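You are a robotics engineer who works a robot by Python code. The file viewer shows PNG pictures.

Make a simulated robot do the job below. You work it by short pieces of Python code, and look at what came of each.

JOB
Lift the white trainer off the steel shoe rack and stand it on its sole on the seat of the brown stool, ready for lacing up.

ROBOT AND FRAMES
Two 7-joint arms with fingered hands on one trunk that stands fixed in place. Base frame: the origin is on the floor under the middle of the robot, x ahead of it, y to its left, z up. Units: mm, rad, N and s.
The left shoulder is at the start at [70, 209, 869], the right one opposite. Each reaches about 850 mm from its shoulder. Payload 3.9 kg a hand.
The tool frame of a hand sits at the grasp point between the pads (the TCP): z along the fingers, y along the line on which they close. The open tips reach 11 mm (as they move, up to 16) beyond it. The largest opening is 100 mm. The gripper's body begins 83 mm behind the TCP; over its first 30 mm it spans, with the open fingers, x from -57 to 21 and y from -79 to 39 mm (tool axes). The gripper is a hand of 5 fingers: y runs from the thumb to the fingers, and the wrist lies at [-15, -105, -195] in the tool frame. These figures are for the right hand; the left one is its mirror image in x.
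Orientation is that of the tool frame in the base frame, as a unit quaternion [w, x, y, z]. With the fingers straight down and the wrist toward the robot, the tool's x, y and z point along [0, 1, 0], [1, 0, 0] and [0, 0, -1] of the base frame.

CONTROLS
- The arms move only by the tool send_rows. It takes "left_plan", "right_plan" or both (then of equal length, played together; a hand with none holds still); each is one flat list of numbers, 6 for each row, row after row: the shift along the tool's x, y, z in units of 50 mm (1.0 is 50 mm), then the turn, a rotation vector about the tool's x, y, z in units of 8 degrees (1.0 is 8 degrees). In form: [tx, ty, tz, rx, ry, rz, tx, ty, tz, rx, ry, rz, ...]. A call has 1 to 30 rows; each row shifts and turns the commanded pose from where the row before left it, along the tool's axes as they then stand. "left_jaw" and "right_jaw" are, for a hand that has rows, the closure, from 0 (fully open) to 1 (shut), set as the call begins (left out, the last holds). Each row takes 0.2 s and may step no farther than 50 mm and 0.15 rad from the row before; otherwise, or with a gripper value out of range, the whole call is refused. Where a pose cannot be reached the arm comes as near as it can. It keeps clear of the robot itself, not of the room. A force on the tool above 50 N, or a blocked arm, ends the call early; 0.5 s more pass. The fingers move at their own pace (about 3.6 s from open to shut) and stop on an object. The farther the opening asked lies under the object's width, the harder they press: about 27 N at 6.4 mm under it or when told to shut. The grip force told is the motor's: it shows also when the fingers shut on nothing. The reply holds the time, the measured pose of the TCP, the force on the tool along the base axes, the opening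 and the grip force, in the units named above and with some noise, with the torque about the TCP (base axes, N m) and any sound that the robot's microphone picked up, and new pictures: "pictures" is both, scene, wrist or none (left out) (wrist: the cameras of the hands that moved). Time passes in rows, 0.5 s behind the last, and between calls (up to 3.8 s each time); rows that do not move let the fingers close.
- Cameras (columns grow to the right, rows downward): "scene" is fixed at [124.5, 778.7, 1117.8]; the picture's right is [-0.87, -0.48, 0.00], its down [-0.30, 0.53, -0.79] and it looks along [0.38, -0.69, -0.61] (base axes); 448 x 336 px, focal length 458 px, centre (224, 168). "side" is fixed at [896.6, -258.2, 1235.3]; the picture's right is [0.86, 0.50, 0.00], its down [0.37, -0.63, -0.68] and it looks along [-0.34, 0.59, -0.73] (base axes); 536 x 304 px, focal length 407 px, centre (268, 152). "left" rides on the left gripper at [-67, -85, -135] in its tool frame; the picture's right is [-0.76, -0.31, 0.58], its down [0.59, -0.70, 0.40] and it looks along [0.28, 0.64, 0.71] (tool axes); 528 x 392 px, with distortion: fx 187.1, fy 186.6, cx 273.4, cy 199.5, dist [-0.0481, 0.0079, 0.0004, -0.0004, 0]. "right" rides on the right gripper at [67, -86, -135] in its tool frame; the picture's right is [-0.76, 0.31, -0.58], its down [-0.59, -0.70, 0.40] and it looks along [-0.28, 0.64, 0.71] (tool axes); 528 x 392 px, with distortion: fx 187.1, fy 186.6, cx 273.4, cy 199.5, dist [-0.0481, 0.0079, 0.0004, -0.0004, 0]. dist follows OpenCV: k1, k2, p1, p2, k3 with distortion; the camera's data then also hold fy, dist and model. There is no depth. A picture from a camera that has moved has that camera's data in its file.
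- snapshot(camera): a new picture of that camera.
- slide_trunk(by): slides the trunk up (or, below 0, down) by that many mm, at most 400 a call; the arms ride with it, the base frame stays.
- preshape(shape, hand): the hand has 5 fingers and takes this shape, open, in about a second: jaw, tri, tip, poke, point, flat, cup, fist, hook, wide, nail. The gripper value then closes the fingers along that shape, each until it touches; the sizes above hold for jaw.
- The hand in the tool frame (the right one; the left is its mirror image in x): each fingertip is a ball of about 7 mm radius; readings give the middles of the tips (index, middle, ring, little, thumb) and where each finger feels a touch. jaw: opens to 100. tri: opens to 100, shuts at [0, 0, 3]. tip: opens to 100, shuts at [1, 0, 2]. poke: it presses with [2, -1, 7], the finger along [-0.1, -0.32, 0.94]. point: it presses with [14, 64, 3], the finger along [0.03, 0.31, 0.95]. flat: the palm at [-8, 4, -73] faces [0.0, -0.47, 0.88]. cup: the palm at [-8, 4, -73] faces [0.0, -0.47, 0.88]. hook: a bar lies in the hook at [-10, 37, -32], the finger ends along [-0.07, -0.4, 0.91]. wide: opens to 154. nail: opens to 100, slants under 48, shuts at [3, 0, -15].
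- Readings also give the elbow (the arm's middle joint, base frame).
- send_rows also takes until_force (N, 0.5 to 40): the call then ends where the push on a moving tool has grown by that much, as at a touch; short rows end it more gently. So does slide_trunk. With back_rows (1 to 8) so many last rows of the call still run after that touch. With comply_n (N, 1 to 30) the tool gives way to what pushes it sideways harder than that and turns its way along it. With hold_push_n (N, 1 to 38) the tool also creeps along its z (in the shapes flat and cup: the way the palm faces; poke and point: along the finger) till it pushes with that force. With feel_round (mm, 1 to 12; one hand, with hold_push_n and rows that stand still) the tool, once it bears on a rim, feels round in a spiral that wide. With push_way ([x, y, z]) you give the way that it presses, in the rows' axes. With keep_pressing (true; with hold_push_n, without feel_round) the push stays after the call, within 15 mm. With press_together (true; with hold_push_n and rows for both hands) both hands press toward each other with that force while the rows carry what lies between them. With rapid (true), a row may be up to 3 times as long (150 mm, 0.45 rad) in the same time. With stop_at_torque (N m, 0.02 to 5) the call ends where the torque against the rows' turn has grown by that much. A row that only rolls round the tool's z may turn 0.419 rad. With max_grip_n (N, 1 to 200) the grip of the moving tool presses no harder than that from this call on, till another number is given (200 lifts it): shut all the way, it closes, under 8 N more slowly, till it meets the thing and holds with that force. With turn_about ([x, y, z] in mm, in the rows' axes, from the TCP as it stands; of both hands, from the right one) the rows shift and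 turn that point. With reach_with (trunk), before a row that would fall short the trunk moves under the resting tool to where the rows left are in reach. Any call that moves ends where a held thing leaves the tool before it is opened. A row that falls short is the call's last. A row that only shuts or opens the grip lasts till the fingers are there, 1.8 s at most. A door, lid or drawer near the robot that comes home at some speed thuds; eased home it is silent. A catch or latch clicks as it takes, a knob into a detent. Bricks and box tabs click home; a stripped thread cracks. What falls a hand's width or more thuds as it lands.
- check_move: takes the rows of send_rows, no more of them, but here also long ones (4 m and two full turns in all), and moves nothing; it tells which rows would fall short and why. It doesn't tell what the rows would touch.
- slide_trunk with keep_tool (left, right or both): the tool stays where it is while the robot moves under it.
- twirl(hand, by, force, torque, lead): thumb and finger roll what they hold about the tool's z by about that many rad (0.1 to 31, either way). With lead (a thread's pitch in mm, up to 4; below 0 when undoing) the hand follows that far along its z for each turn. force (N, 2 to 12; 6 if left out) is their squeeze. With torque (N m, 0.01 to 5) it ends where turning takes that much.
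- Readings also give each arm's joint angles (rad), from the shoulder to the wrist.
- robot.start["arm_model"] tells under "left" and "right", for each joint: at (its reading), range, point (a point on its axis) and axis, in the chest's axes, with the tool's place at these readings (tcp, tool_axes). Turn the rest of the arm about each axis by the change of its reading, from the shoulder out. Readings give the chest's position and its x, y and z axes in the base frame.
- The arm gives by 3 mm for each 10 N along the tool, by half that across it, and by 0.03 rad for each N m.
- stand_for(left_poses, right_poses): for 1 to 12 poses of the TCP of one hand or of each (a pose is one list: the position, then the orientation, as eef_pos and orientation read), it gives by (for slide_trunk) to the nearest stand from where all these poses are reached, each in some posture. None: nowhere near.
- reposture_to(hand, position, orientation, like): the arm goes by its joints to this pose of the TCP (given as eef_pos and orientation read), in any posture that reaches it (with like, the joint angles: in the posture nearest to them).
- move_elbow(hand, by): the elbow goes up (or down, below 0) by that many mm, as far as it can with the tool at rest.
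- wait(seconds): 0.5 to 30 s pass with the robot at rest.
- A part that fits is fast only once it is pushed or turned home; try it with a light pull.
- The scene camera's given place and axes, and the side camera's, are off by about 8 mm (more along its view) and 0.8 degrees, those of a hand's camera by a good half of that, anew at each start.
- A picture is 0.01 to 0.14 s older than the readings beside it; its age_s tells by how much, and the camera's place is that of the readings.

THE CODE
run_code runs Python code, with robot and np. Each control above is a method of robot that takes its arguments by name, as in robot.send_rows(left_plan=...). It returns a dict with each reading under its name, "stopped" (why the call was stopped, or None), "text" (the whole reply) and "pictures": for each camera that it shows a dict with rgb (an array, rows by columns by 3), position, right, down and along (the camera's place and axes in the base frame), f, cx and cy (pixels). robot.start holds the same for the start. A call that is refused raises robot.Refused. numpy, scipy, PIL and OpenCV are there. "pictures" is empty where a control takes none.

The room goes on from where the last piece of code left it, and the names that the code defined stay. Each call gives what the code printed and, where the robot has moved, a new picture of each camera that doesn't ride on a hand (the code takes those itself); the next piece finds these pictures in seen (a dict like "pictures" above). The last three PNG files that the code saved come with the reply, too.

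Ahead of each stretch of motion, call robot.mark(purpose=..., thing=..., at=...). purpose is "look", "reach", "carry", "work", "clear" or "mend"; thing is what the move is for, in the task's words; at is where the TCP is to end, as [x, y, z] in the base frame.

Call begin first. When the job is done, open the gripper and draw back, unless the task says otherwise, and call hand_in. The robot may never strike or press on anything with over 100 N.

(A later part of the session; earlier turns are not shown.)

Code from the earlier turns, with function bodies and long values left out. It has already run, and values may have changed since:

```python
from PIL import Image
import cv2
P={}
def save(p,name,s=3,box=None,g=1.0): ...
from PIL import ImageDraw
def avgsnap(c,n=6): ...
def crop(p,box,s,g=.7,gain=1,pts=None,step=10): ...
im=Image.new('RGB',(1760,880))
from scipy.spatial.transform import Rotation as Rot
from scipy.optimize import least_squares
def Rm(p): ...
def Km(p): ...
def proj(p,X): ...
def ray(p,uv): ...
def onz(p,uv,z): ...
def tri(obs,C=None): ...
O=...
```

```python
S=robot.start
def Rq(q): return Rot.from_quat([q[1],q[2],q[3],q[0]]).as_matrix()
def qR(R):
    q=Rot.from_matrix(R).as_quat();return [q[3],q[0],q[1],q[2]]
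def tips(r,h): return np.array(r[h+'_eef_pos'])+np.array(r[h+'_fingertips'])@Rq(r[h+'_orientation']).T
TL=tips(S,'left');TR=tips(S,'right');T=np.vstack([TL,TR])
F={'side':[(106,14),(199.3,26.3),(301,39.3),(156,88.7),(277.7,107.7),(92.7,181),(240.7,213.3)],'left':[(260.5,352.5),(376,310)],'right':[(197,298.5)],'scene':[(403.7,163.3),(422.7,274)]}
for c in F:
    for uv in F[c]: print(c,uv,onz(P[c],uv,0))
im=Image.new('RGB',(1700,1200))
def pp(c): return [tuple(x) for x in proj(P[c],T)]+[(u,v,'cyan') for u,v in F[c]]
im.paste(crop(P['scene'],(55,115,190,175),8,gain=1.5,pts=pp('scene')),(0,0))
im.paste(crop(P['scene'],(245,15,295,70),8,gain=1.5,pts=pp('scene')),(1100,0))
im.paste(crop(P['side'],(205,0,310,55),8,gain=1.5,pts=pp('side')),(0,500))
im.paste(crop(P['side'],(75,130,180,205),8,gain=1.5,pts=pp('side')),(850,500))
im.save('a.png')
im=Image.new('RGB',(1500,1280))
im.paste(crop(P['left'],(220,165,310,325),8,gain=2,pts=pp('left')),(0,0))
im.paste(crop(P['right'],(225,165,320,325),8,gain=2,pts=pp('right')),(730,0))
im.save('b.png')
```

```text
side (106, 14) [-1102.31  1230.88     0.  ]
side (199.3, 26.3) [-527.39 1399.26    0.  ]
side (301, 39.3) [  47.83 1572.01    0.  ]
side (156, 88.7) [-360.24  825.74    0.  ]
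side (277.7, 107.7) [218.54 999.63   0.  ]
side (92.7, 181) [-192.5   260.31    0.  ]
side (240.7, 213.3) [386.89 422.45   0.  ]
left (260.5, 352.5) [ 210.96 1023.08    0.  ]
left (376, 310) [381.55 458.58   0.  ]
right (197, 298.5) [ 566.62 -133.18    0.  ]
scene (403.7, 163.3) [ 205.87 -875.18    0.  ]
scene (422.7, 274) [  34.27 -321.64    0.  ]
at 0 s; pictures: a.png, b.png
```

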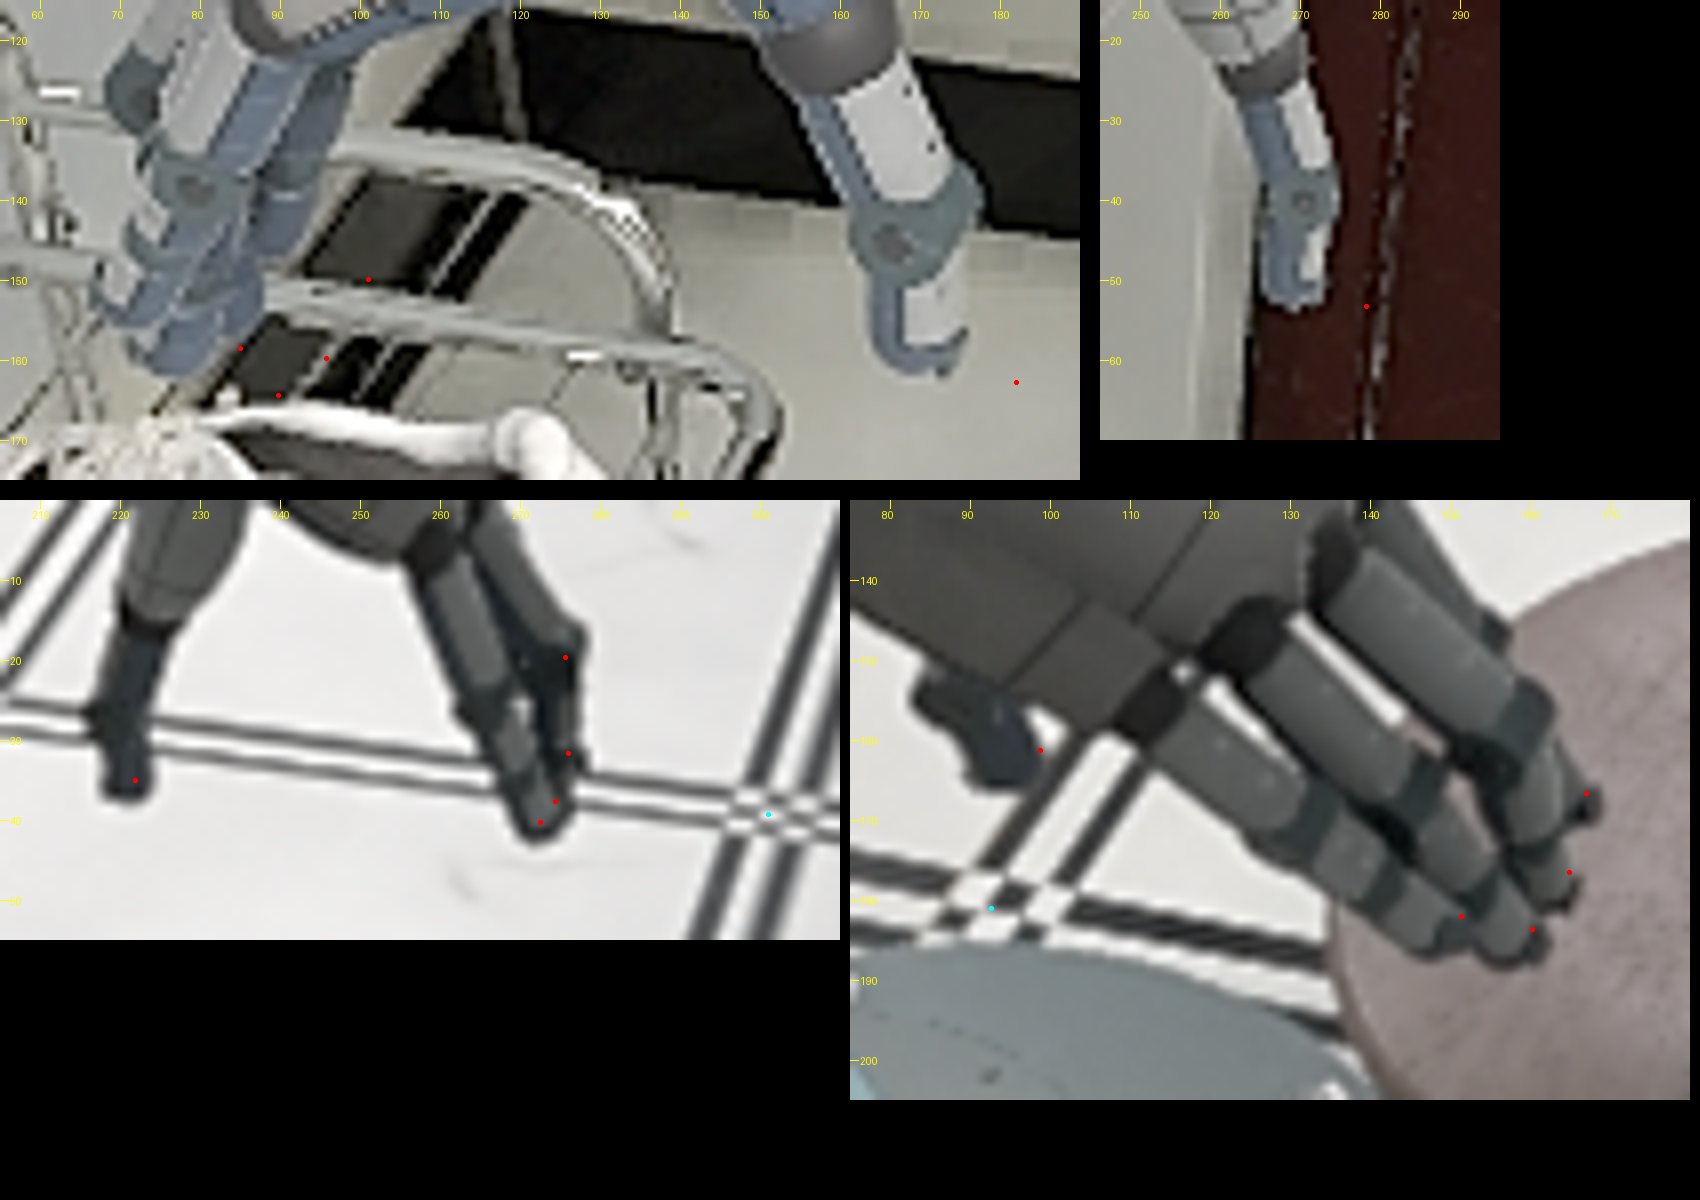

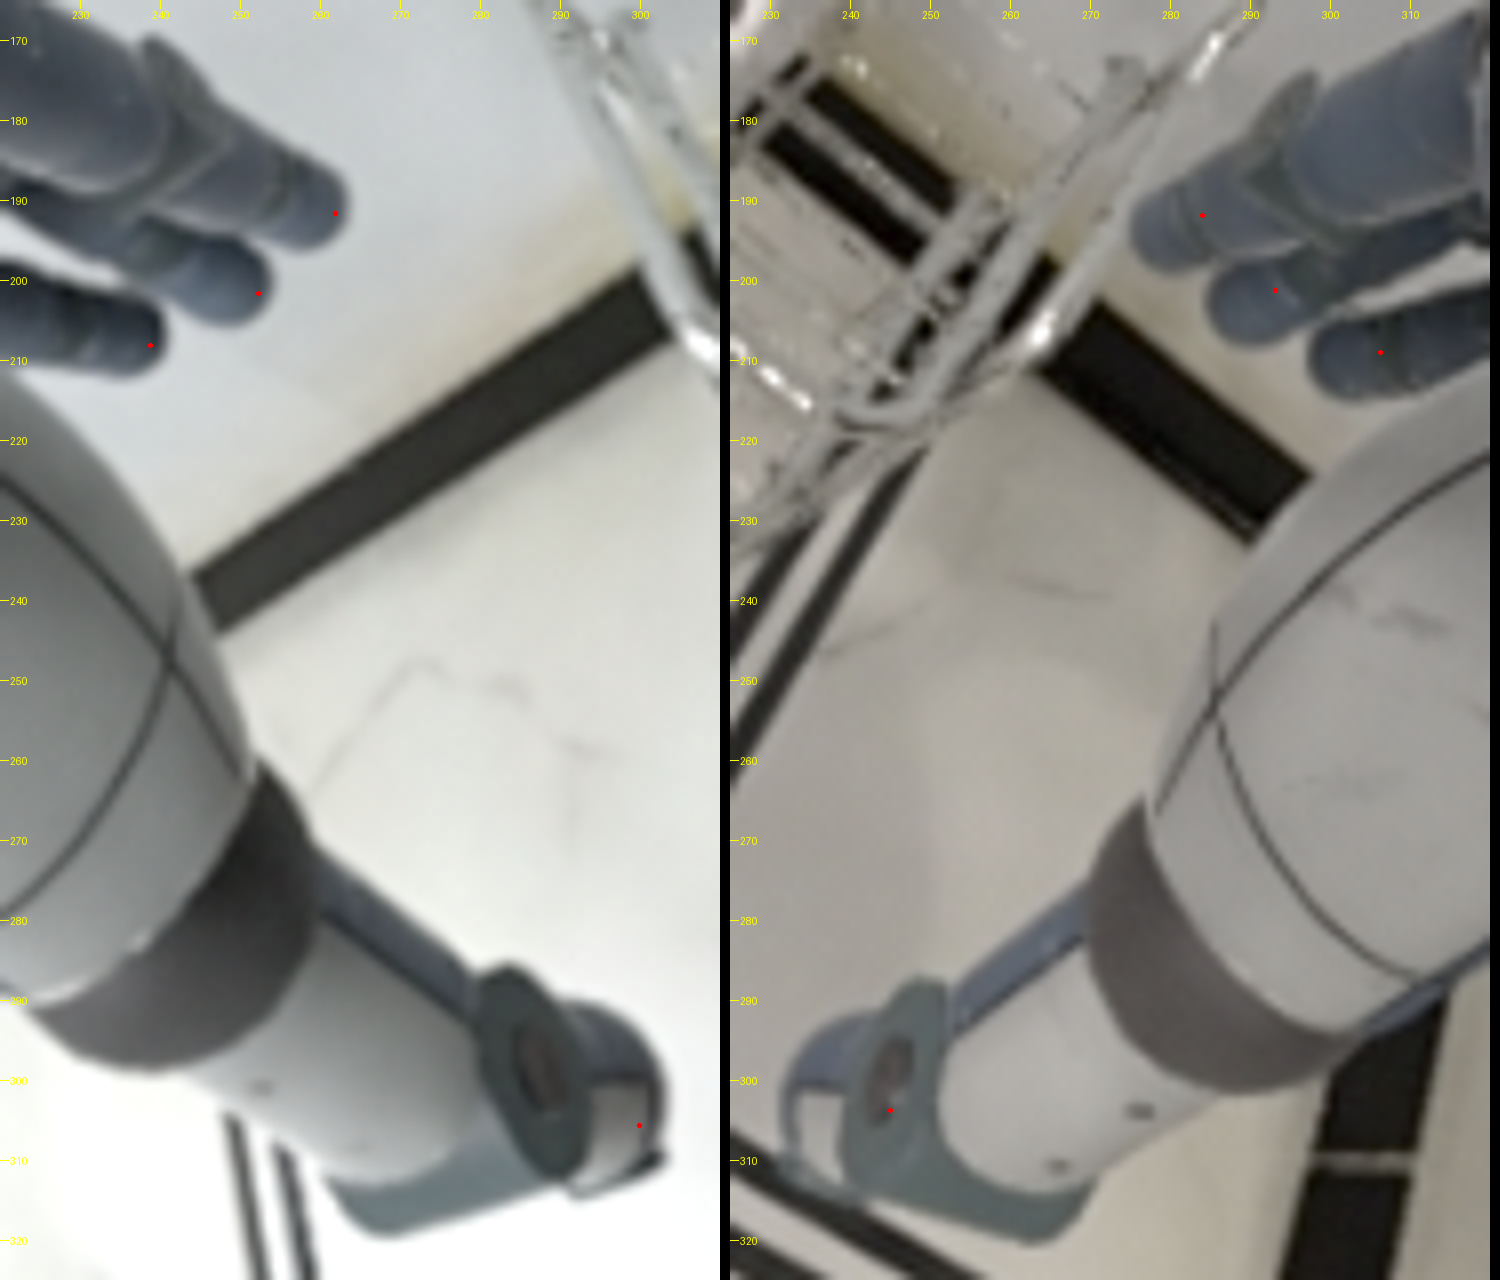

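```python
G={'side':[(-2,2),(-1,2),(0,2),(-1,1),(0,1),(-1,0),(0,0)],'left':[(0,1),(0,0)],'right':[(0,-1)],'scene':[(-1,-2),(-1,-1)]}
F['side'][5]=(92.5,182);F['side'][2]=(301.5,39.5);F['left'][1]=(378.5,309)
TO={'scene':[(0,(72,152)),(1,(76.5,157.7)),(2,(83.5,153.5)),(3,(89.5,143.5)),(4,(168.5,157.5)),(9,(269,50.5))],
'side':[(4,(220.7,35)),(0,(272,40)),(9,(94.5,162)),(7,(158,184.5)),(8,(148,183.5)),(6,(162,177.5))],
'left':[(0,(257.8,190.7)),(1,(248.5,200)),(2,(235.5,206.5)),(4,(294,302))],
'right':[(5,(280.7,193.5)),(6,(290,202.8)),(7,(302.7,209.7)),(9,(240,303))]}
O['rackL']=dict(side=(417.5,156),left=(283,155),right=(186,64))
O['rackR']=dict(scene=(50.5,116),left=(424.5,50),right=(290,162))
O['shelfendR']=dict(scene=(56.5,149),left=(419.5,81),right=(274,173))
O['shelfendL']=dict(left=(298.5,168),right=(182.5,89))
O['foot']=dict(side=(267.5,230.5),right=(163,244.5))
O['foot2']=dict(side=(147.5,292.5),right=(94,323),scene=(287,323))
del O['heeltop']
# stool silhouettes
def stoolmask(c):
    a=cv2.GaussianBlur(P[c]['rgb'].astype(np.float32),(0,0),.6)
    return ((a[...,0]-a[...,1])/(a.sum(2)+1)>.035)
SO={'scene':[(455/3,740/3),(480/3,672/3),(540/3,619/3),(610/3,592/3),(680/3,585/3),(760/3,598/3),(830/3,637/3),(880/3,695/3),(899/3,760/3)],
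'side':[(490/3,426/3),(540/3,404/3),(600/3,396/3),(660/3,406/3),(715/3,439/3),(748/3,486/3),(754/3,525/3),(404/3,560/3)],
'left':[(230+x/4,20+y/4) for x,y in [(1190,825),(1060,790),(930,779),(800,798),(690,851),(620,930),(585,1030),(585,1140),(620,1230),(720,1370)]],
'right':[(x/4,30+y/4) for x,y in [(2,470),(180,451),(330,465),(450,505),(550,572),(605,650),(621,730),(595,830),(500,945)]]}
cams=list(P);keys=list(O)
def mk(x):
    C={}
    for i,c in enumerate(cams):
        p=dict(P[c]);R=Rot.from_rotvec(x[6*i+3:6*i+6]).as_matrix()
        p['position']=P[c]['position']+x[6*i:6*i+3]
        for k in ['right','down','along']:p[k]=R@P[c][k]
        C[c]=p
    return C
th=np.linspace(0,2*np.pi,1500)
def res(x):
    C=mk(x);r=[]
    for i,c in enumerate(cams):
        s=1 if c in('scene','side') else .6
        r+=list(x[6*i:6*i+3]/(7*s))+list(x[6*i+3:6*i+6]/(.012*s))
    gx,gy,ga,gp=x[24:28];e1=np.array([np.cos(ga),np.sin(ga),0])*gp;e2=np.array([-np.sin(ga),np.cos(ga),0])*gp
    for c in cams:
        for (i,j),uv in zip(G[c],F[c]): r+=list((proj(C[c],np.array([gx,gy,0])+i*e1+j*e2)[0]-uv)/.7)
        for i,uv in TO[c]: r+=list((proj(C[c],T[i])[0]-uv)/1.8)
    sx,sy,sz,sr=x[28:32];rf=10
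    ring=np.c_[sx+(sr-rf)*np.cos(th),sy+(sr-rf)*np.sin(th),0*th+sz-rf]
    for c in cams:
        for uv in SO[c]:
            d=ray(C[c],uv);r.append((np.linalg.norm(np.cross(ring-C[c]['position'],d),axis=1).min()-rf)/2)
    for n,k in enumerate(keys):
        for c,uv in O[k].items(): r+=list((proj(C[c],x[32+3*n:35+3*n])[0]-uv)/1.)
    return np.array(r)
x0=np.r_[np.zeros(24),387,435,.29,600,380,220,560,150,np.concatenate([tri(O[k])[0] for k in keys])]
sol=least_squares(res,x0,loss='soft_l1',x_scale='jac')
x=sol.x;C=mk(x)
for i,c in enumerate(cams):print(c,x[6*i:6*i+3],np.degrees(x[6*i+3:6*i+6]))
print(x[24:28],x[28:32],np.sqrt(np.mean(sol.fun**2)),np.abs(sol.fun).max())
for k in keys:print(k,*tri(O[k],C))
print(tri(dict(scene=(123,168),side=(285,231),left=(437,142),right=(211,171)),C))
```

```text
scene [-8.75  2.57  2.59] [-0.06  1.29 -0.41]
side [-0.    5.33 -5.5 ] [ 0.29 -0.05  0.29]
left [-0.54 -1.48 -3.37] [-0.42 -0.31  0.38]
right [ 0.79 -0.86  4.54] [-0.45  0.19  0.31]
[388.52 433.42   0.3  600.46] [389.87 226.56 470.14 151.14] 4.728359280887578 57.80860787151428
apex [786.83 208.76 465.8 ] {'scene': array([-0.4,  0.2]), 'side': array([-0.5,  0.4]), 'left': array([ 0.5, -0.1]), 'right': array([-0. , -0.5])}
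bar [846.4  231.38 437.91] {'scene': array([ 0.5, -0.6]), 'side': array([1. , 0.1]), 'left': array([0.3, 0.8]), 'right': array([-0.1, -0.2])}
rackL [872.24 549.7  463.97] {'side': array([0. , 0.2]), 'left': array([0.2, 0.3]), 'right': array([ 0.1, -0.4])}
rackR [1010.04   76.13  465.44] {'scene': array([0.9, 0.4]), 'left': array([-1.1,  0.2]), 'right': array([0.4, 0.1])}
shelfendR [1012.72   85.14  364.44] {'scene': array([-0.5, -0.5]), 'left': array([0.5, 1.1]), 'right': array([ 0.3, -0.3])}
shelfendL [881.18 543.36 361.93] {'left': array([-0.1, -0.2]), 'right': array([-0.1,  0.1])}
foot [571.65 152.66 352.11] {'side': array([-31.4,  13.8]), 'right': array([  4.6, -31.4])}
foot2 [294.56  34.92  -8.  ] {'side': array([0.5, 0.1]), 'right': array([-0.3,  0.3]), 'scene': array([ 0.2, -0.2])}
(array([689.72, 172.4 , 477.18]), {'scene': array([0.8, 1.5]), 'side': array([-0.9,  0.8]), 'left': array([1.1, 0.5]), 'right': array([ 1.5, -2.3])})
at 0 s; pictures: none, as the robot has not moved
```

```python
del O['foot'];keys=list(O)
x0=np.r_[x[:32],np.concatenate([tri(O[k],C)[0] for k in keys])]
sol=least_squares(res,x0,loss='soft_l1',x_scale='jac');x=sol.x;C=mk(x);XB=x.copy()
cov=np.linalg.inv(sol.jac.T@sol.jac)
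for i,c in enumerate(cams):print(c,x[6*i:6*i+3],np.degrees(x[6*i+3:6*i+6]))
print(x[24:28],x[28:32],np.sqrt(np.diag(cov))[28:38],np.sqrt(np.mean(sol.fun**2)),np.abs(sol.fun).max())
for k in keys[:2]:print(k,*tri(O[k],C))
SIL={'scene':[(10+a/8,140+b/8) for a,b in [(120,390),(135,340),(180,295),(250,258),(370,236),(480,222),(560,212),(660,200),(740,210),(800,222),(855,220),(880,207),(915,215),(940,255),(985,310),(1020,390),(1042,460),(1038,510),(990,555),(930,585),(850,594),(750,588),(600,572),(400,565),(290,555),(200,512),(150,468),(128,430)]],
'side':[(255+a/8,200+b/8) for a,b in [(128,400),(140,330),(175,270),(220,225),(280,193),(350,188),(400,218),(500,240),(570,275),(620,298),(740,312),(850,335),(950,370),(1040,420),(1095,485),(1112,560),(1095,620),(1040,675),(950,708),(850,716),(740,702),(600,665),(450,625),(300,592),(220,560),(160,515),(135,460)]],
'left':[(350+a/8,90+b/8) for a,b in [(110,300),(122,240),(160,200),(230,178),(310,176),(370,200),(440,235),(520,252),(600,282),(680,328),(735,345),(770,400),(797,460),(803,540),(795,610),(765,665),(700,700),(620,713),(540,703),(470,665),(400,595),(330,535),(240,480),(170,420),(125,360)]],
'right':[(160+(a-880)/8,110+b/8) for a,b in [(1117,570),(1125,515),(1160,455),(1210,410),(1270,365),(1310,305),(1370,250),(1420,218),(1470,214),(1525,240),(1553,290),(1548,350),(1515,410),(1470,485),(1420,550),(1380,610),(1330,655),(1260,678),(1190,665),(1140,625)]]}
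hp=np.array([690,172.4,0]);ang=np.radians(20.6);U=np.array([np.cos(ang),np.sin(ang),0]);V=np.array([-np.sin(ang),np.cos(ang),0]);Z=np.array([0,0,1.])
us=np.arange(-50,290,2.);vs=np.arange(-80,80,2.);zs=np.arange(330,500,2.)
uu,vv,zz=np.meshgrid(us,vs,zs,indexing='ij')
X=hp+uu.reshape(-1,1)*U+vv.reshape(-1,1)*V+zz.reshape(-1,1)*Z
ins=np.ones(len(X),bool)
for c in cams:
    m=np.zeros((1600,2200),np.uint8);cv2.fillPoly(m,[np.round(np.array(SIL[c])*4).astype(np.int32)],1)
    q=np.clip(np.round(proj(C[c],X)*4).astype(int),0,[2199,1599]);ins&=m[q[:,1],q[:,0]]>0
H=ins.reshape(uu.shape)
for u in range(-20,260,20):
    i=np.argmin(abs(us-u));s=''
    for z in range(350,490,15):
        k=np.argmin(abs(zs-z));w=vs[H[i,:,k]]
        s+=f' {z}:'+(f'{w.min():4.0f},{w.max():3.0f}' if len(w) else '   -    ')
    print(u,s)
im=Image.new('L',(1100,1100))
im.paste(Image.fromarray((H.any(1).T[::-1]*255).astype(np.uint8)).resize((len(us)*6,len(zs)*6)),(0,0))
im.paste(Image.fromarray((H.any(2).T[::-1]*255).astype(np.uint8)).resize((len(us)*6,len(vs)*6)),(0,550));im.save('a.png')
```

```text
scene [-8.61  2.71  2.78] [-0.07  1.32 -0.41]
side [ 0.05  5.34 -5.49] [ 0.3  -0.05  0.29]
left [-0.5  -1.42 -3.44] [-0.42 -0.3   0.37]
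right [ 0.83 -0.8   4.46] [-0.5   0.2   0.31]
[388.49 433.45   0.3  600.63] [389.65 226.52 469.93 151.34] [2.23 1.9  3.06 1.71 2.81 2.39 3.1  3.19 2.62 3.5 ] 1.7273372881230338 9.441674545140586
apex [786.85 208.72 465.59] {'scene': array([-0.4,  0.2]), 'side': array([-0.6,  0.6]), 'left': array([ 0.5, -0.1]), 'right': array([-0. , -0.6])}
bar [846.43 231.32 437.67] {'scene': array([ 0.5, -0.6]), 'side': array([0.9, 0.2]), 'left': array([0.3, 0.8]), 'right': array([-0.1, -0.3])}
-20  350:   -     365:   -     380: -14, 22 395: -16, 32 410: -14, 32 425: -10, 20 440:  -2,  8 455:   -     470:   -     485:   -    
0  350: -20,  2 365: -28, 22 380: -34, 38 395: -36, 40 410: -32, 40 425: -30, 40 440: -26, 38 455: -20, 28 470: -10, 18 485:   0,  8
20  350: -26, 14 365: -32, 30 380: -42, 46 395: -48, 44 410: -46, 44 425: -42, 40 440: -36, 38 455: -32, 36 470: -14, 28 485:   6, 20
40  350: -28, 18 365: -36, 32 380: -44, 48 395: -50, 46 410: -50, 42 425: -48, 40 440: -40, 36 455: -28, 32 470: -10, 24 485:   6, 16
60  350: -30, 20 365: -38, 32 380: -44, 46 395: -50, 44 410: -50, 40 425: -48, 38 440: -38, 34 455: -30, 32 470: -12, 22 485:   6, 12
80  350: -32, 20 365: -38, 34 380: -46, 46 395: -50, 42 410: -50, 38 425: -48, 36 440: -38, 36 455: -28, 28 470: -12, 16 485:   8,  8
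100  350: -34, 20 365: -40, 34 380: -48, 44 395: -50, 40 410: -50, 40 425: -46, 38 440: -36, 28 455: -24, 20 470:  -4, 10 485:   -    
120  350: -36, 22 365: -42, 36 380: -52, 42 395: -50, 42 410: -50, 42 425: -42, 38 440: -30, 28 455: -20, 20 470:   4,  8 485:   -    
140  350: -38, 24 365: -46, 38 380: -50, 46 395: -50, 44 410: -48, 42 425: -36, 38 440: -26, 28 455: -12, 20 470:   -     485:   -    
160  350: -40, 26 365: -46, 40 380: -50, 46 395: -48, 44 410: -44, 40 425: -36, 38 440: -24, 28 455:  -4, 18 470:   -     485:   -    
180  350: -38, 26 365: -46, 40 380: -48, 46 395: -46, 42 410: -42, 38 425: -34, 34 440: -14, 24 455:   6, 14 470:   -     485:   -    
200  350: -34, 28 365: -42, 38 380: -46, 44 395: -44, 40 410: -40, 36 425: -28, 28 440:  -4,  8 455:   -     470:   -     485:   -    
220  350: -28, 20 365: -34, 30 380: -40, 38 395: -40, 36 410: -32, 26 425: -12,  4 440:   -     455:   -     470:   -     485:   -    
240  350: -16, 10 365: -18, 18 380: -22, 24 395: -26, 26 410:  -6, -6 425:   -     440:   -     455:   -     470:   -     485:   -
at 0 s; pictures: a.png
```

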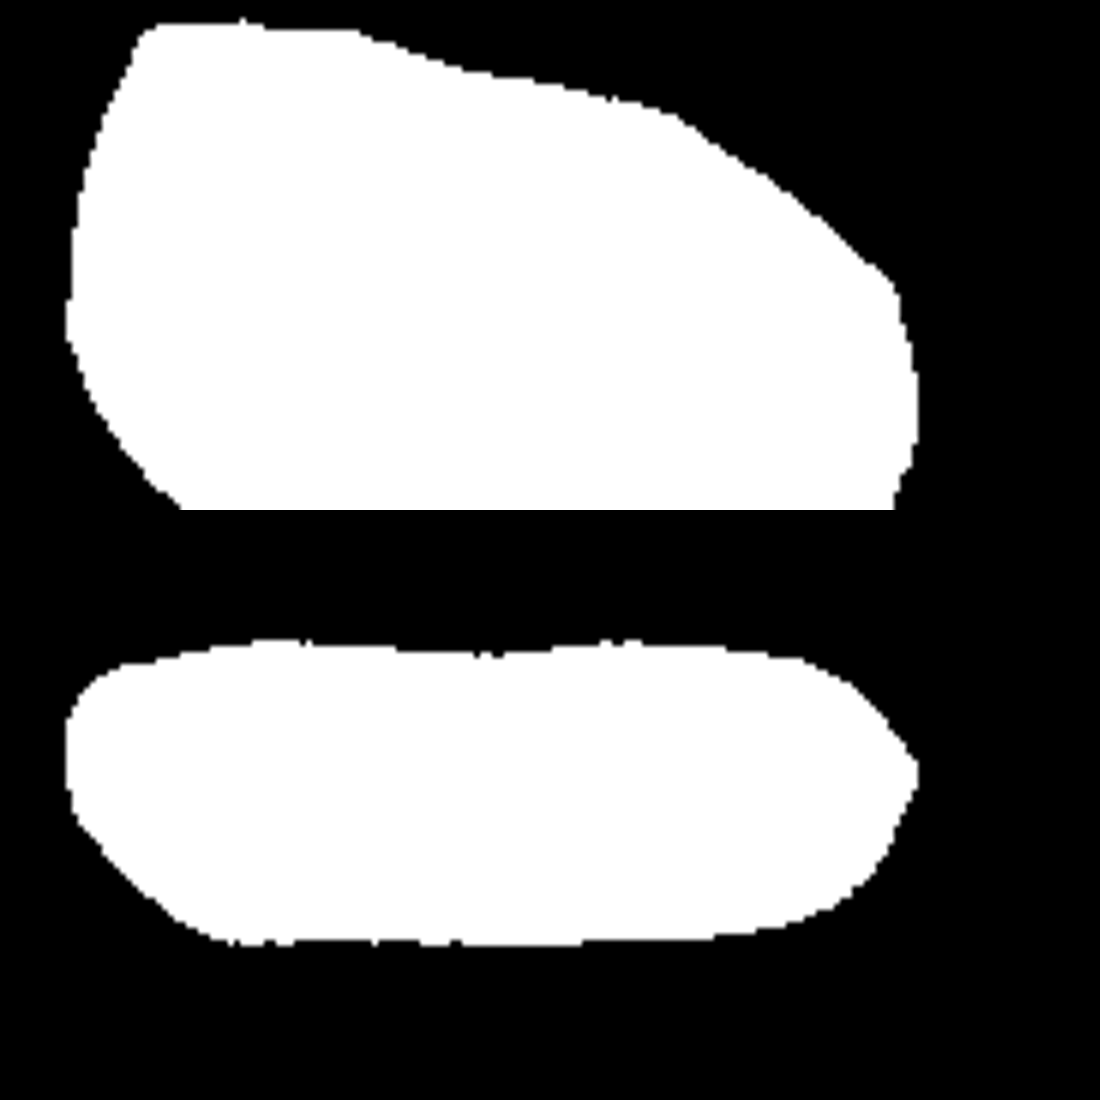

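```python
print(np.where(abs(sol.fun)>3)[0],sol.fun[abs(sol.fun)>3])
def suv(X): return np.array([(X-hp)@U,(X-hp)@V,X[2]])
def fitline(obs):
    def f(p):
        A=hp+p[0]*U+p[1]*Z;d=np.array([-np.sin(p[2]),np.cos(p[2]),0]);r=[]
        for c,L in obs.items():
            for uv in L:
                n=np.cross(ray(C[c],uv),d);r.append((A-C[c]['position'])@n/np.linalg.norm(n))
        return r
    s=least_squares(f,[0,360,.29]);return s.x,s.fun
print('front rail',fitline(dict(left=[(386,208.5),(419,179)],right=[(161,157),(188,178),(235,216)],side=[(293.5,208),(270,298)],scene=[(121.5,218),(106,248),(146,180)])))
print('rear wire',fitline(dict(side=[(390.3,204),(387.5,251),(385,300)],right=[(183,111),(212,127),(183,101)][1:],left=[(400,107.5),(420,95.5)])))
print('wire2',fitline(dict(side=[(373.5,205),(370.3,242),(365.5,300)],right=[(183,113),(209,137)])))
RIM={'L':dict(scene=[(82,169),(86,175),(90,181),(95,184.5),(101,186),(107,184),(113,180),(119,176),(123,173)],side=[(331,239),(323,235.5),(314,232),(306,229.5),(299,227),(292,227)],left=[(400,126),(401,134),(402,143),(407,149),(415,149),(425,147),(433,147)],right=[(226,150),(219,152),(212,155),(207,160),(208,167)]),
'R':dict(scene=[(83,167.5),(90,166.5),(97,167.5),(104,169.5),(111,170.5),(117,169.5)],side=[(330,243),(323,248),(316,252),(308,253.5),(300,252),(294,247),(289,241)],left=[(404,123),(412,124),(420,127),(428,132),(435,136)],right=[(230,153),(230,160),(228,167),(224,172)])}
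def dpoly(q,L):
    L=np.array(L,float);a=L[:-1];b=L[1:];t=np.clip(((q-a)*(b-a)).sum(1)/((b-a)**2).sum(1),0,1);return np.linalg.norm(a+t[:,None]*(b-a)-q,axis=1).min()
rim=[]
for s,c0 in (('L','scene'),('R','side')):
    for uv in RIM[s][c0]:
        e=[sum(dpoly(proj(C[c],onz(C[c0],uv,z))[0],RIM[s][c])**2 for c in cams) for z in range(425,495)]
        Xr=onz(C[c0],uv,425+np.argmin(e));rim.append(Xr);print(s,suv(Xr),round(min(e),1))
rim=np.array(rim)
def gripR(t,yaw=0):
    t=np.radians(t);R=np.c_[np.cos(t)*U+np.sin(t)*Z,-V,np.sin(t)*U-np.cos(t)*Z]
    return Rot.from_euler('z',yaw,degrees=True).as_matrix()@R
for t in (20,25,30):
    g=hp+90*U-2*V+408*Z
    print(t,g,robot.stand_for(left_poses=[list(g)+qR(gripR(t))])['text'])
print((rim-g)@gripR(27))
```

```text
[ 27  28  29  30  31  32  34  35  89  90  97 101 103 104 105 113 117 118] [ 3.63  9.44 -5.26  3.96 -3.05 -3.35 -9.35  4.05 -3.11 -3.75  3.07 -4.05  3.31 -3.33 -3.03 -4.17 -3.88 -4.34]
front rail (array([ -5.4 , 368.06,   0.3 ]), array([17.49, -5.39, -1.93, -2.32,  1.29, -3.89,  1.03, -5.6 , -4.15,  3.1 ]))
rear wire (array([239.14, 364.85,   0.29]), array([-0.62,  0.38,  0.38,  0.89,  0.28, -2.99,  1.69]))
wire2 (array([198.3 , 355.92,   0.29]), array([ 0.42,  0.17, -0.6 , -1.6 ,  1.61]))
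L [ 96.92   5.68 470.  ] 3.2
L [ 85.57  14.5  461.  ] 1.0
L [ 74.29  23.23 452.  ] 0.6
L [ 61.13  28.7  448.  ] 0.8
L [ 46.07  31.5  448.  ] 1.9
L [ 32.    29.32 454.  ] 2.3
L [ 18.73  23.89 463.  ] 1.4
L [  6.52  16.21 470.  ] 17.1
L [ -1.93  11.51 476.  ] 65.2
R [ 99.46  -3.96 467.  ] 3.4
R [ 86.02 -15.51 462.  ] 0.2
R [ 72.55 -22.88 454.  ] 0.6
R [ 56.26 -25.93 448.  ] 1.6
R [ 39.  -25.9 449. ] 1.9
R [ 25.05 -21.4  458.  ] 12.7
R [ 13.   -15.39 469.  ] 68.1
20 [774.95 202.19 408.  ] by: None
25 [774.95 202.19 408.  ] by: None
30 [774.95 202.19 408.  ] by: -300.0
[[  34.32   -7.68  -52.1 ]
 [  20.11  -16.5   -49.24]
 [   5.98  -25.23  -46.34]
 [  -7.56  -30.7   -48.75]
 [ -20.98  -33.5   -55.58]
 [ -30.79  -31.32  -67.32]
 [ -38.53  -25.89  -81.36]
 [ -46.24  -18.21  -93.14]
 [ -51.04  -13.51 -102.32]
 [  35.22    1.96  -48.27]
 [  20.97   13.51  -49.92]
 [   5.33   20.88  -48.91]
 [ -11.91   23.93  -50.96]
 [ -26.82   23.9   -59.68]
 [ -35.18   19.4   -74.04]
 [ -40.91   13.39  -89.31]]
at 0 s; pictures: scene, side
```

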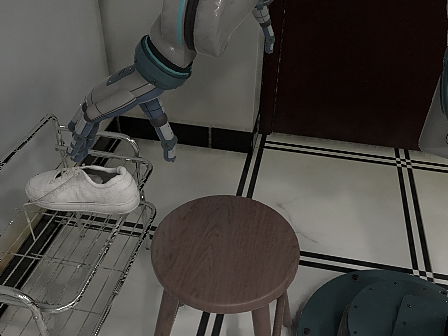

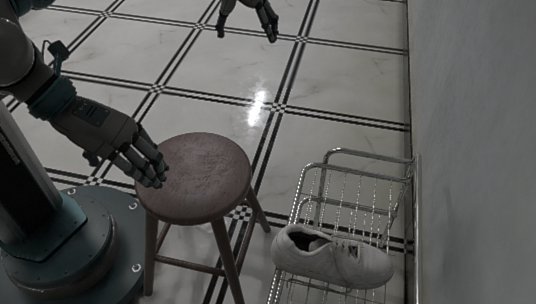

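```python
TO['scene']=[(3,(72,152)),(2,(76.5,157.7)),(1,(83.5,153.5)),(0,(89.5,143.5)),(4,(168.5,157.5)),(9,(269,50.5))]
def ringof(s,rf=10):
    a=s[3]-rf+s[4]*np.cos(2*th)+s[5]*np.sin(2*th)
    return np.c_[s[0]+a*np.cos(th),s[1]+a*np.sin(th),0*th+s[2]-rf]
def res2(x):
    r=res(x[:-2]);C=mk(x);ring=ringof(np.r_[x[28:32],x[-2:]]);n=88
    for c in cams:
        for uv in SO[c]:
            r[n]=(np.linalg.norm(np.cross(ring-C[c]['position'],ray(C[c],uv)),axis=1).min()-10)/2;n+=1
    return r
sol=least_squares(res2,np.r_[XB,0,0],loss='soft_l1',x_scale='jac');XB2=sol.x;C=mk(XB2)
for i,c in enumerate(cams):print(c,XB2[6*i:6*i+3],np.degrees(XB2[6*i+3:6*i+6]))
seat=np.r_[XB2[28:32],XB2[-2:]]
print(seat,np.degrees(np.arctan2(seat[5],seat[4])/2),np.sqrt(np.mean(sol.fun**2)),np.abs(sol.fun).max())
for k in keys[:2]:print(k,suv(tri(O[k],C)[0]))
print(suv(tri(dict(scene=(123,168),side=(285,231),left=(437,142),right=(211,171)),C)[0]))
ins=np.ones(len(X),bool)
for c in cams:
    m=np.zeros((1600,2200),np.uint8);cv2.fillPoly(m,[np.round(np.array(SIL[c])*4).astype(np.int32)],1)
    q=np.clip(np.round(proj(C[c],X)*4).astype(int),0,[2199,1599]);ins&=m[q[:,1],q[:,0]]>0
H=ins.reshape(uu.shape)
print(us[H.any((1,2))][[0,-1]])
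for u in range(60,140,20):
    i=np.argmin(abs(us-u));s=''
    for z in range(380,470,10):
        k=np.argmin(abs(zs-z));w=vs[H[i,:,k]]
        s+=f' {z}:'+(f'{w.min():4.0f},{w.max():3.0f}' if len(w) else '   -    ')
    print(u,s)
def rows_of(poses,p0,R0):
    out=[]
    for p,R in poses:
        out+=list(R0.T@(p-p0)/50)+list(Rot.from_matrix(R0.T@R).as_rotvec()/np.radians(8));p0,R0=p,R
    return [float(v) for v in out]
p0=np.array(S['left_eef_pos']);R0=Rq(S['left_orientation'])
for dz in (200,260):
  for t in (24,27,30):
    g=hp+92*U-2*V+(410+dz)*Z
    print(dz,t,robot.check_move(left_plan=rows_of([(g+100*Z-30*U,gripR(t)),(g,gripR(t))],p0,R0))['text'])
```

```text
scene [-7.73  0.43  3.54] [-0.02  1.37 -0.36]
side [-0.12  5.74 -5.71] [ 0.29 -0.06  0.31]
left [-0.48 -1.31 -3.48] [-0.44 -0.3   0.37]
right [ 0.66 -0.79  4.53] [-0.51  0.19  0.33]
[390.4  225.54 471.19 150.68  -0.68   0.87] 64.04730795516514 1.2015739131536425 4.591704870858018
apex [103.2   -0.12 466.05]
bar [166.87   0.1  438.15]
[ -0.42  -0.02 477.48]
[-28. 254.]
60  380: -44, 46 390: -50, 46 400: -50, 44 410: -50, 40 420: -50, 38 430: -44, 36 440: -38, 34 450: -32, 34 460: -24, 28
80  380: -46, 44 390: -50, 44 400: -50, 42 410: -50, 38 420: -50, 38 430: -44, 36 440: -38, 36 450: -32, 30 460: -24, 24
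100  380: -48, 44 390: -50, 40 400: -50, 40 410: -50, 40 420: -48, 40 430: -42, 36 440: -36, 30 450: -28, 22 460: -20, 16
120  380: -50, 44 390: -50, 44 400: -50, 42 410: -48, 42 420: -46, 40 430: -38, 34 440: -30, 28 450: -22, 22 460: -12, 16
200 24 every row is in reach
left fingertips at the last pose, as now bent (base frame): [[791.0, 148.0, 607.0], [808.0, 152.0, 611.0], [821.0, 156.0, 621.0], [825.0, 162.0, 646.0], [758.0, 256.0, 607.0]]
200 27 every row is in reach
left fingertips at the last pose, as now bent (base frame): [[791.0, 148.0, 607.0], [808.0, 152.0, 611.0], [821.0, 156.0, 623.0], [823.0, 161.0, 648.0], [758.0, 256.0, 607.0]]
200 30 every row is in reach
left fingertips at the last pose, as now bent (base frame): [[791.0, 148.0, 607.0], [808.0, 152.0, 612.0], [820.0, 156.0, 624.0], [821.0, 161.0, 650.0], [758.0, 256.0, 607.0]]
260 24 every row is in reach
left fingertips at the last pose, as now bent (base frame): [[791.0, 148.0, 667.0], [808.0, 153.0, 671.0], [821.0, 156.0, 681.0], [825.0, 162.0, 706.0], [758.0, 257.0, 667.0]]
260 27 every row is in reach
left fingertips at the last pose, as now bent (base frame): [[791.0, 148.0, 667.0], [808.0, 152.0, 671.0], [821.0, 156.0, 683.0], [823.0, 161.0, 708.0], [758.0, 257.0, 667.0]]
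260 30 every row is in reach
left fingertips at the last pose, as now bent (base frame): [[791.0, 148.0, 667.0], [808.0, 152.0, 672.0], [820.0, 156.0, 684.0], [821.0, 161.0, 710.0], [758.0, 257.0, 667.0]]
at 0 s; pictures: scene, side
```

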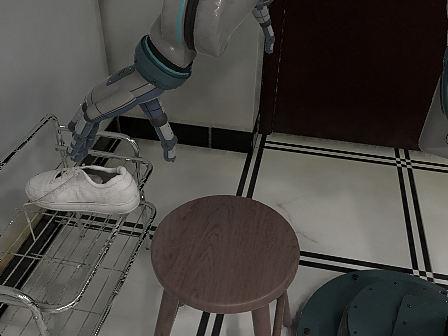

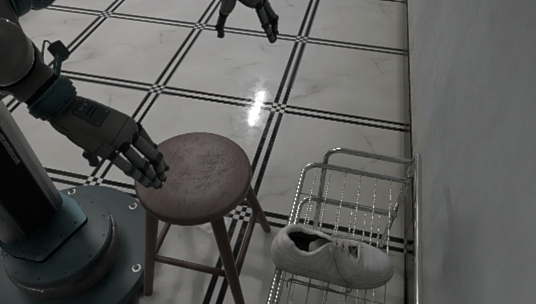

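```python
from scipy.spatial.transform import Slerp
RG=gripR(26);g=hp+93*U-2*V+408*Z;DZ=220
pre=g+100*Z-15*U
sc=np.array([seat[0],seat[1],0.])
place=sc-20*U-2*V+515*Z
print(robot.check_move(left_plan=rows_of([(pre+DZ*Z,RG),(g+DZ*Z,RG),(place+150*Z,RG),(place,RG),(place+160*Z,RG)],p0,R0))['text'])
for o in [dict(scene=(79,174),left=(393,129.5)),dict(scene=(24,205),left=(362,135)),dict(scene=(35,241),left=(366.5,151)),dict(side=(287,282),right=(216.5,195))]:
    X_,e=tri(o,C);print(suv(X_),e)
print(suv(onz(C['side'],(351,290),360)))
def smooth(n): 
    s=np.arange(1,n+1)/n;return s*s*(3-2*s)
def path(pts,Ra,Rb,n):
    from math import comb
    sl=Slerp([0,1],Rot.from_matrix([Ra,Rb]));m=len(pts)-1
    return [(sum(comb(m,i)*s**i*(1-s)**(m-i)*np.array(p) for i,p in enumerate(pts)),sl(s).as_matrix()) for s in smooth(n)]
rows1=rows_of(path([p0,pre+DZ*Z],R0,RG,18),p0,R0)
a=np.array(rows1).reshape(-1,6);print(np.linalg.norm(a[:,:3],axis=1).max()*50,np.linalg.norm(a[:,3:],axis=1).max()*np.radians(8))
print(robot.check_move(left_plan=rows1)['text'])
```

```text
left hand would fall short: row 3, 4, 5 (row 3: joint 1, 4 at its end (1 is at the shoulder); short by 40.0 mm and 0.0 rad; the last pose is in reach with the trunk moved by -150.0 mm; with reach_with the robot looks for a place from which the rows are in reach)
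left fingertips at the last pose, as now bent (base frame): [[387.0, 163.0, 673.0], [403.0, 167.0, 676.0], [416.0, 170.0, 687.0], [419.0, 176.0, 713.0], [353.0, 271.0, 672.0]]
[ 95.68  27.26 475.24] {'scene': array([-0.7, -0.5]), 'left': array([0.4, 0.7])}
[241.31  42.48 369.27] {'scene': array([0.9, 0.8]), 'left': array([-0.4, -0.7])}
[253.09  40.22 250.08] {'scene': array([-2.5, -1.9]), 'left': array([1. , 1.8])}
[ 17.76 -53.98 355.83] {'side': array([-0.3,  0.3]), 'right': array([-0. , -0.3])}
[161.29 -49.2  360.  ]
30.245671609535883 0.13383675060366587
every row is in reach
left fingertips at the last pose, as now bent (base frame): [[778.0, 144.0, 725.0], [795.0, 148.0, 729.0], [808.0, 152.0, 740.0], [811.0, 157.0, 766.0], [745.0, 252.0, 725.0]]
at 0 s; pictures: scene, side
```

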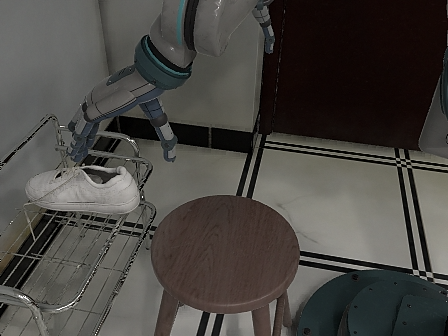

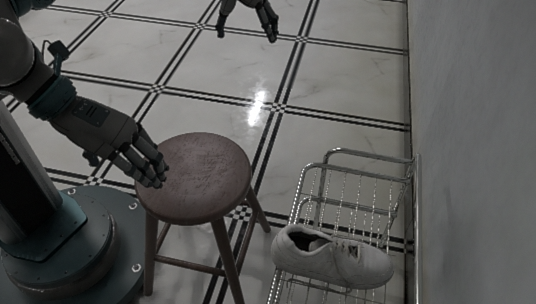

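```python
def Rz(a): return Rot.from_euler('z',a,degrees=True).as_matrix()
for up in (220,300,120):
  for yaw in (0,-15,-30,-45,-60,45,90):
    off=(DZ-up)*Z
    pl=sc+Rz(yaw)@(-20*U-2*V)+515*Z+off;Rp=Rz(yaw)@RG
    t=robot.check_move(left_plan=rows_of([(pre+DZ*Z,RG),(g+DZ*Z,RG),(pl+100*Z,Rp),(pl,Rp),(pl+150*Z,Rp)],p0,R0))['text']
    print(up,yaw,t.split('\n')[0][:170])
```

```text
220 0 left hand would fall short: row 3, 4, 5 (row 3: joint 4 at its end (1 is at the shoulder); short by 31.0 mm and 0.0 rad; the last pose is in reach with the trunk moved by
220 -15 left hand would fall short: row 5 (row 5: joint 4 at its end (1 is at the shoulder); short by 30.0 mm and 0.0 rad; the last pose is in reach with the trunk moved by 50.0 
220 -30 every row is in reach
220 -45 every row is in reach
220 -60 every row is in reach
220 45 left hand would fall short: row 3, 4, 5 (row 3: joint 4 at its end (1 is at the shoulder); short by 60.0 mm and 0.122 rad; the last pose is in reach with the trunk moved 
220 90 every row is in reach
300 0 left hand would fall short: row 5 (row 5: joint 4 at its end (1 is at the shoulder); short by 34.0 mm and 0.0 rad; the last pose is in reach with the trunk moved by 50.0 
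300 -15 every row is in reach
300 -30 every row is in reach
300 -45 every row is in reach
300 -60 every row is in reach
300 45 left hand would fall short: row 3, 5 (row 3: joint 4 at its end (1 is at the shoulder); short by 18.0 mm and 0.035 rad; the last pose is in reach with the trunk moved by 
300 90 every row is in reach
120 0 left hand would fall short: row 3, 4, 5 (row 3: joint 1, 4 at its end (1 is at the shoulder); short by 42.0 mm and 0.0 rad; the last pose is in reach with the trunk moved
120 -15 left hand would fall short: row 3, 4, 5 (row 3: joint 1, 4 at its end (1 is at the shoulder); short by 8.0 mm and 0.0 rad; another posture of the arm reaches the last pos
120 -30 left hand would fall short: row 5 (row 5: the arm would meet the robot's body; short by 7.0 mm and 0.0 rad; another posture of the arm reaches the last pose; with reach_w
120 -45 every row is in reach
120 -60 left hand would fall short: row 5 (row 5: joint 5 at its end (1 is at the shoulder); short by 26.0 mm and 0.0 rad; another posture of the arm reaches the last pose; with 
120 45 left hand would fall short: row 3, 4, 5 (row 3: joint 1, 4 at its end (1 is at the shoulder); short by 69.0 mm and 0.14 rad; the last pose is in reach with the trunk move
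120 90 every row is in reach
at 0 s; pictures: scene, side
```

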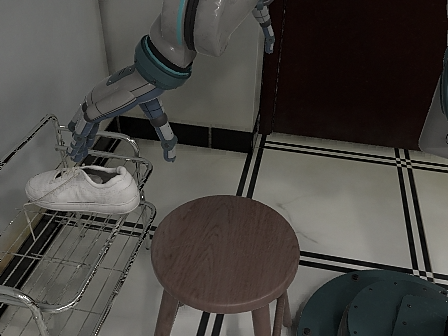

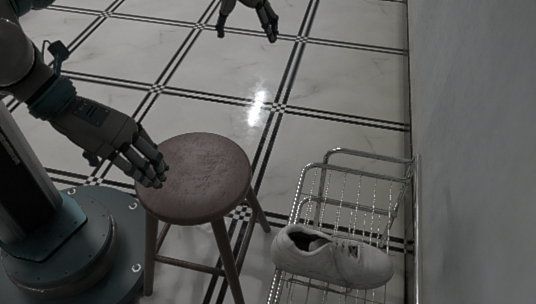

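```python
def show(r):
    print({k:r[k] for k in r if k in('stopped','clock','chest position') or k.startswith('left')})
robot.mark(purpose='reach',thing='white trainer',at=[float(v) for v in g])
r=robot.preshape(shape='wide',hand='left');show(r)
r=robot.send_rows(left_plan=rows1,left_jaw=0.16,pictures='wrist');print(r['text'])
W1=r['pictures']['left']
if r['stopped'] is None and np.linalg.norm(np.array(r['left_eef_pos'])-pre-DZ*Z)<6:
    r=robot.slide_trunk(by=-DZ);print(r['text'])
W2=avgsnap('left')
crop(W2,(0,0,528,392),3,gain=2,step=40).save('a.png')
```

```text
{'stopped': None, 'clock': 0.9, 'left_eef_pos': [463.1, 401.8, 758.1], 'left_orientation': [0.0, 0.573, 0.82, 0.001], 'left_contact_force': [-0.1, -0.2, 0.3], 'left_ft_torque': [0.02, 0.04, -0.03], 'left_width': 152.3, 'left_finger_force': 0.1, 'left_shape': 'wide', 'left_fingertips': [[-6.0, 81.9, -19.4], [11.2, 81.6, -14.0], [27.7, 81.4, -16.1], [46.4, 73.0, -37.9], [-0.5, -84.9, -12.9]], 'left_joint angles': [2.768, -0.314, -0.742, 2.173, -1.967, 0.667, 1.735], 'left_elbow': [191.3, 137.4, 1119.8], 'chest position': [-0.5, -0.7, 869.1]}
clock: 5.0
left_eef_pos: [765.1, 197.0, 729.4]
left_orientation: [-0.04, 0.959, 0.173, 0.22]
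left_contact_force: [0.7, -0.5, 0.0]
left_ft_torque: [-0.01, -0.01, -0.02]
left_width: 129.1
left_finger_force: 0.1
left_shape: wide
left_fingertips: [[-6.4, 70.0, -8.8], [11.7, 71.6, -4.8], [27.8, 72.4, -9.2], [44.4, 65.1, -30.5], [0.0, -72.7, -4.3]]
left_joint angles: [2.068, -0.042, -0.33, 0.836, -2.33, 1.061, 0.887]
left_elbow: [338.7, 204.7, 981.6]
right_eef_pos: [499.4, 0.0, 750.4]
right_orientation: [0.0, 0.574, 0.819, 0.002]
right_contact_force: [0.1, 0.1, -0.6]
right_ft_torque: [0.0, -0.04, -0.04]
right_width: 99.7
right_finger_force: 0.1
right_shape: jaw
right_fingertips: [[6.1, 55.0, -0.3], [-10.7, 56.7, 3.8], [-28.0, 56.3, -0.1], [-42.6, 52.7, -21.2], [0.2, -58.3, 2.7]]
right_joint angles: [2.672, 0.311, 0.689, 2.044, 1.641, 0.634, -2.183]
right_elbow: [213.9, -279.2, 1109.1]
left joints allow a turn about the tool's z of: [0.175, -0.698]
trunk travel left (down, up): [-511.0, 329.0]
chest position: [-0.5, -0.7, 869.1]
chest axes: [[1.0, 0.0, 0.0], [0.0, 1.0, 0.0], [0.0, 0.0, 1.0]]
clock: 8.2
left_eef_pos: [764.3, 197.8, 510.0]
left_orientation: [-0.04, 0.959, 0.174, 0.221]
left_contact_force: [0.7, -0.1, -0.2]
left_ft_torque: [-0.01, -0.01, 0.0]
left_width: 129.1
left_finger_force: 0.0
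left_shape: wide
left_fingertips: [[-6.4, 70.0, -8.8], [11.7, 71.6, -4.8], [27.8, 72.4, -9.2], [44.4, 65.1, -30.5], [0.0, -72.7, -4.3]]
left_joint angles: [2.077, -0.031, -0.309, 0.841, -2.351, 1.052, 0.894]
left_elbow: [337.5, 207.8, 763.7]
right_eef_pos: [499.6, -0.1, 531.7]
right_orientation: [-0.001, 0.574, 0.819, 0.003]
right_contact_force: [-0.1, -0.5, -0.5]
right_ft_torque: [0.02, 0.01, 0.0]
right_width: 99.7
right_finger_force: 0.1
right_shape: jaw
right_fingertips: [[6.1, 55.0, -0.3], [-10.7, 56.7, 3.8], [-28.0, 56.3, -0.1], [-42.6, 52.7, -21.2], [0.2, -58.3, 2.7]]
right_joint angles: [2.676, 0.309, 0.689, 2.044, 1.646, 0.634, -2.189]
right_elbow: [214.7, -276.1, 890.4]
trunk travel left (down, up): [-291.0, 549.0]
chest position: [-0.1, 0.0, 648.4]
chest axes: [[1.0, 0.0, 0.0001], [0.0, 1.0, 0.0], [-0.0001, 0.0, 1.0]]
at 8 s; pictures: scene, side, a.png
```

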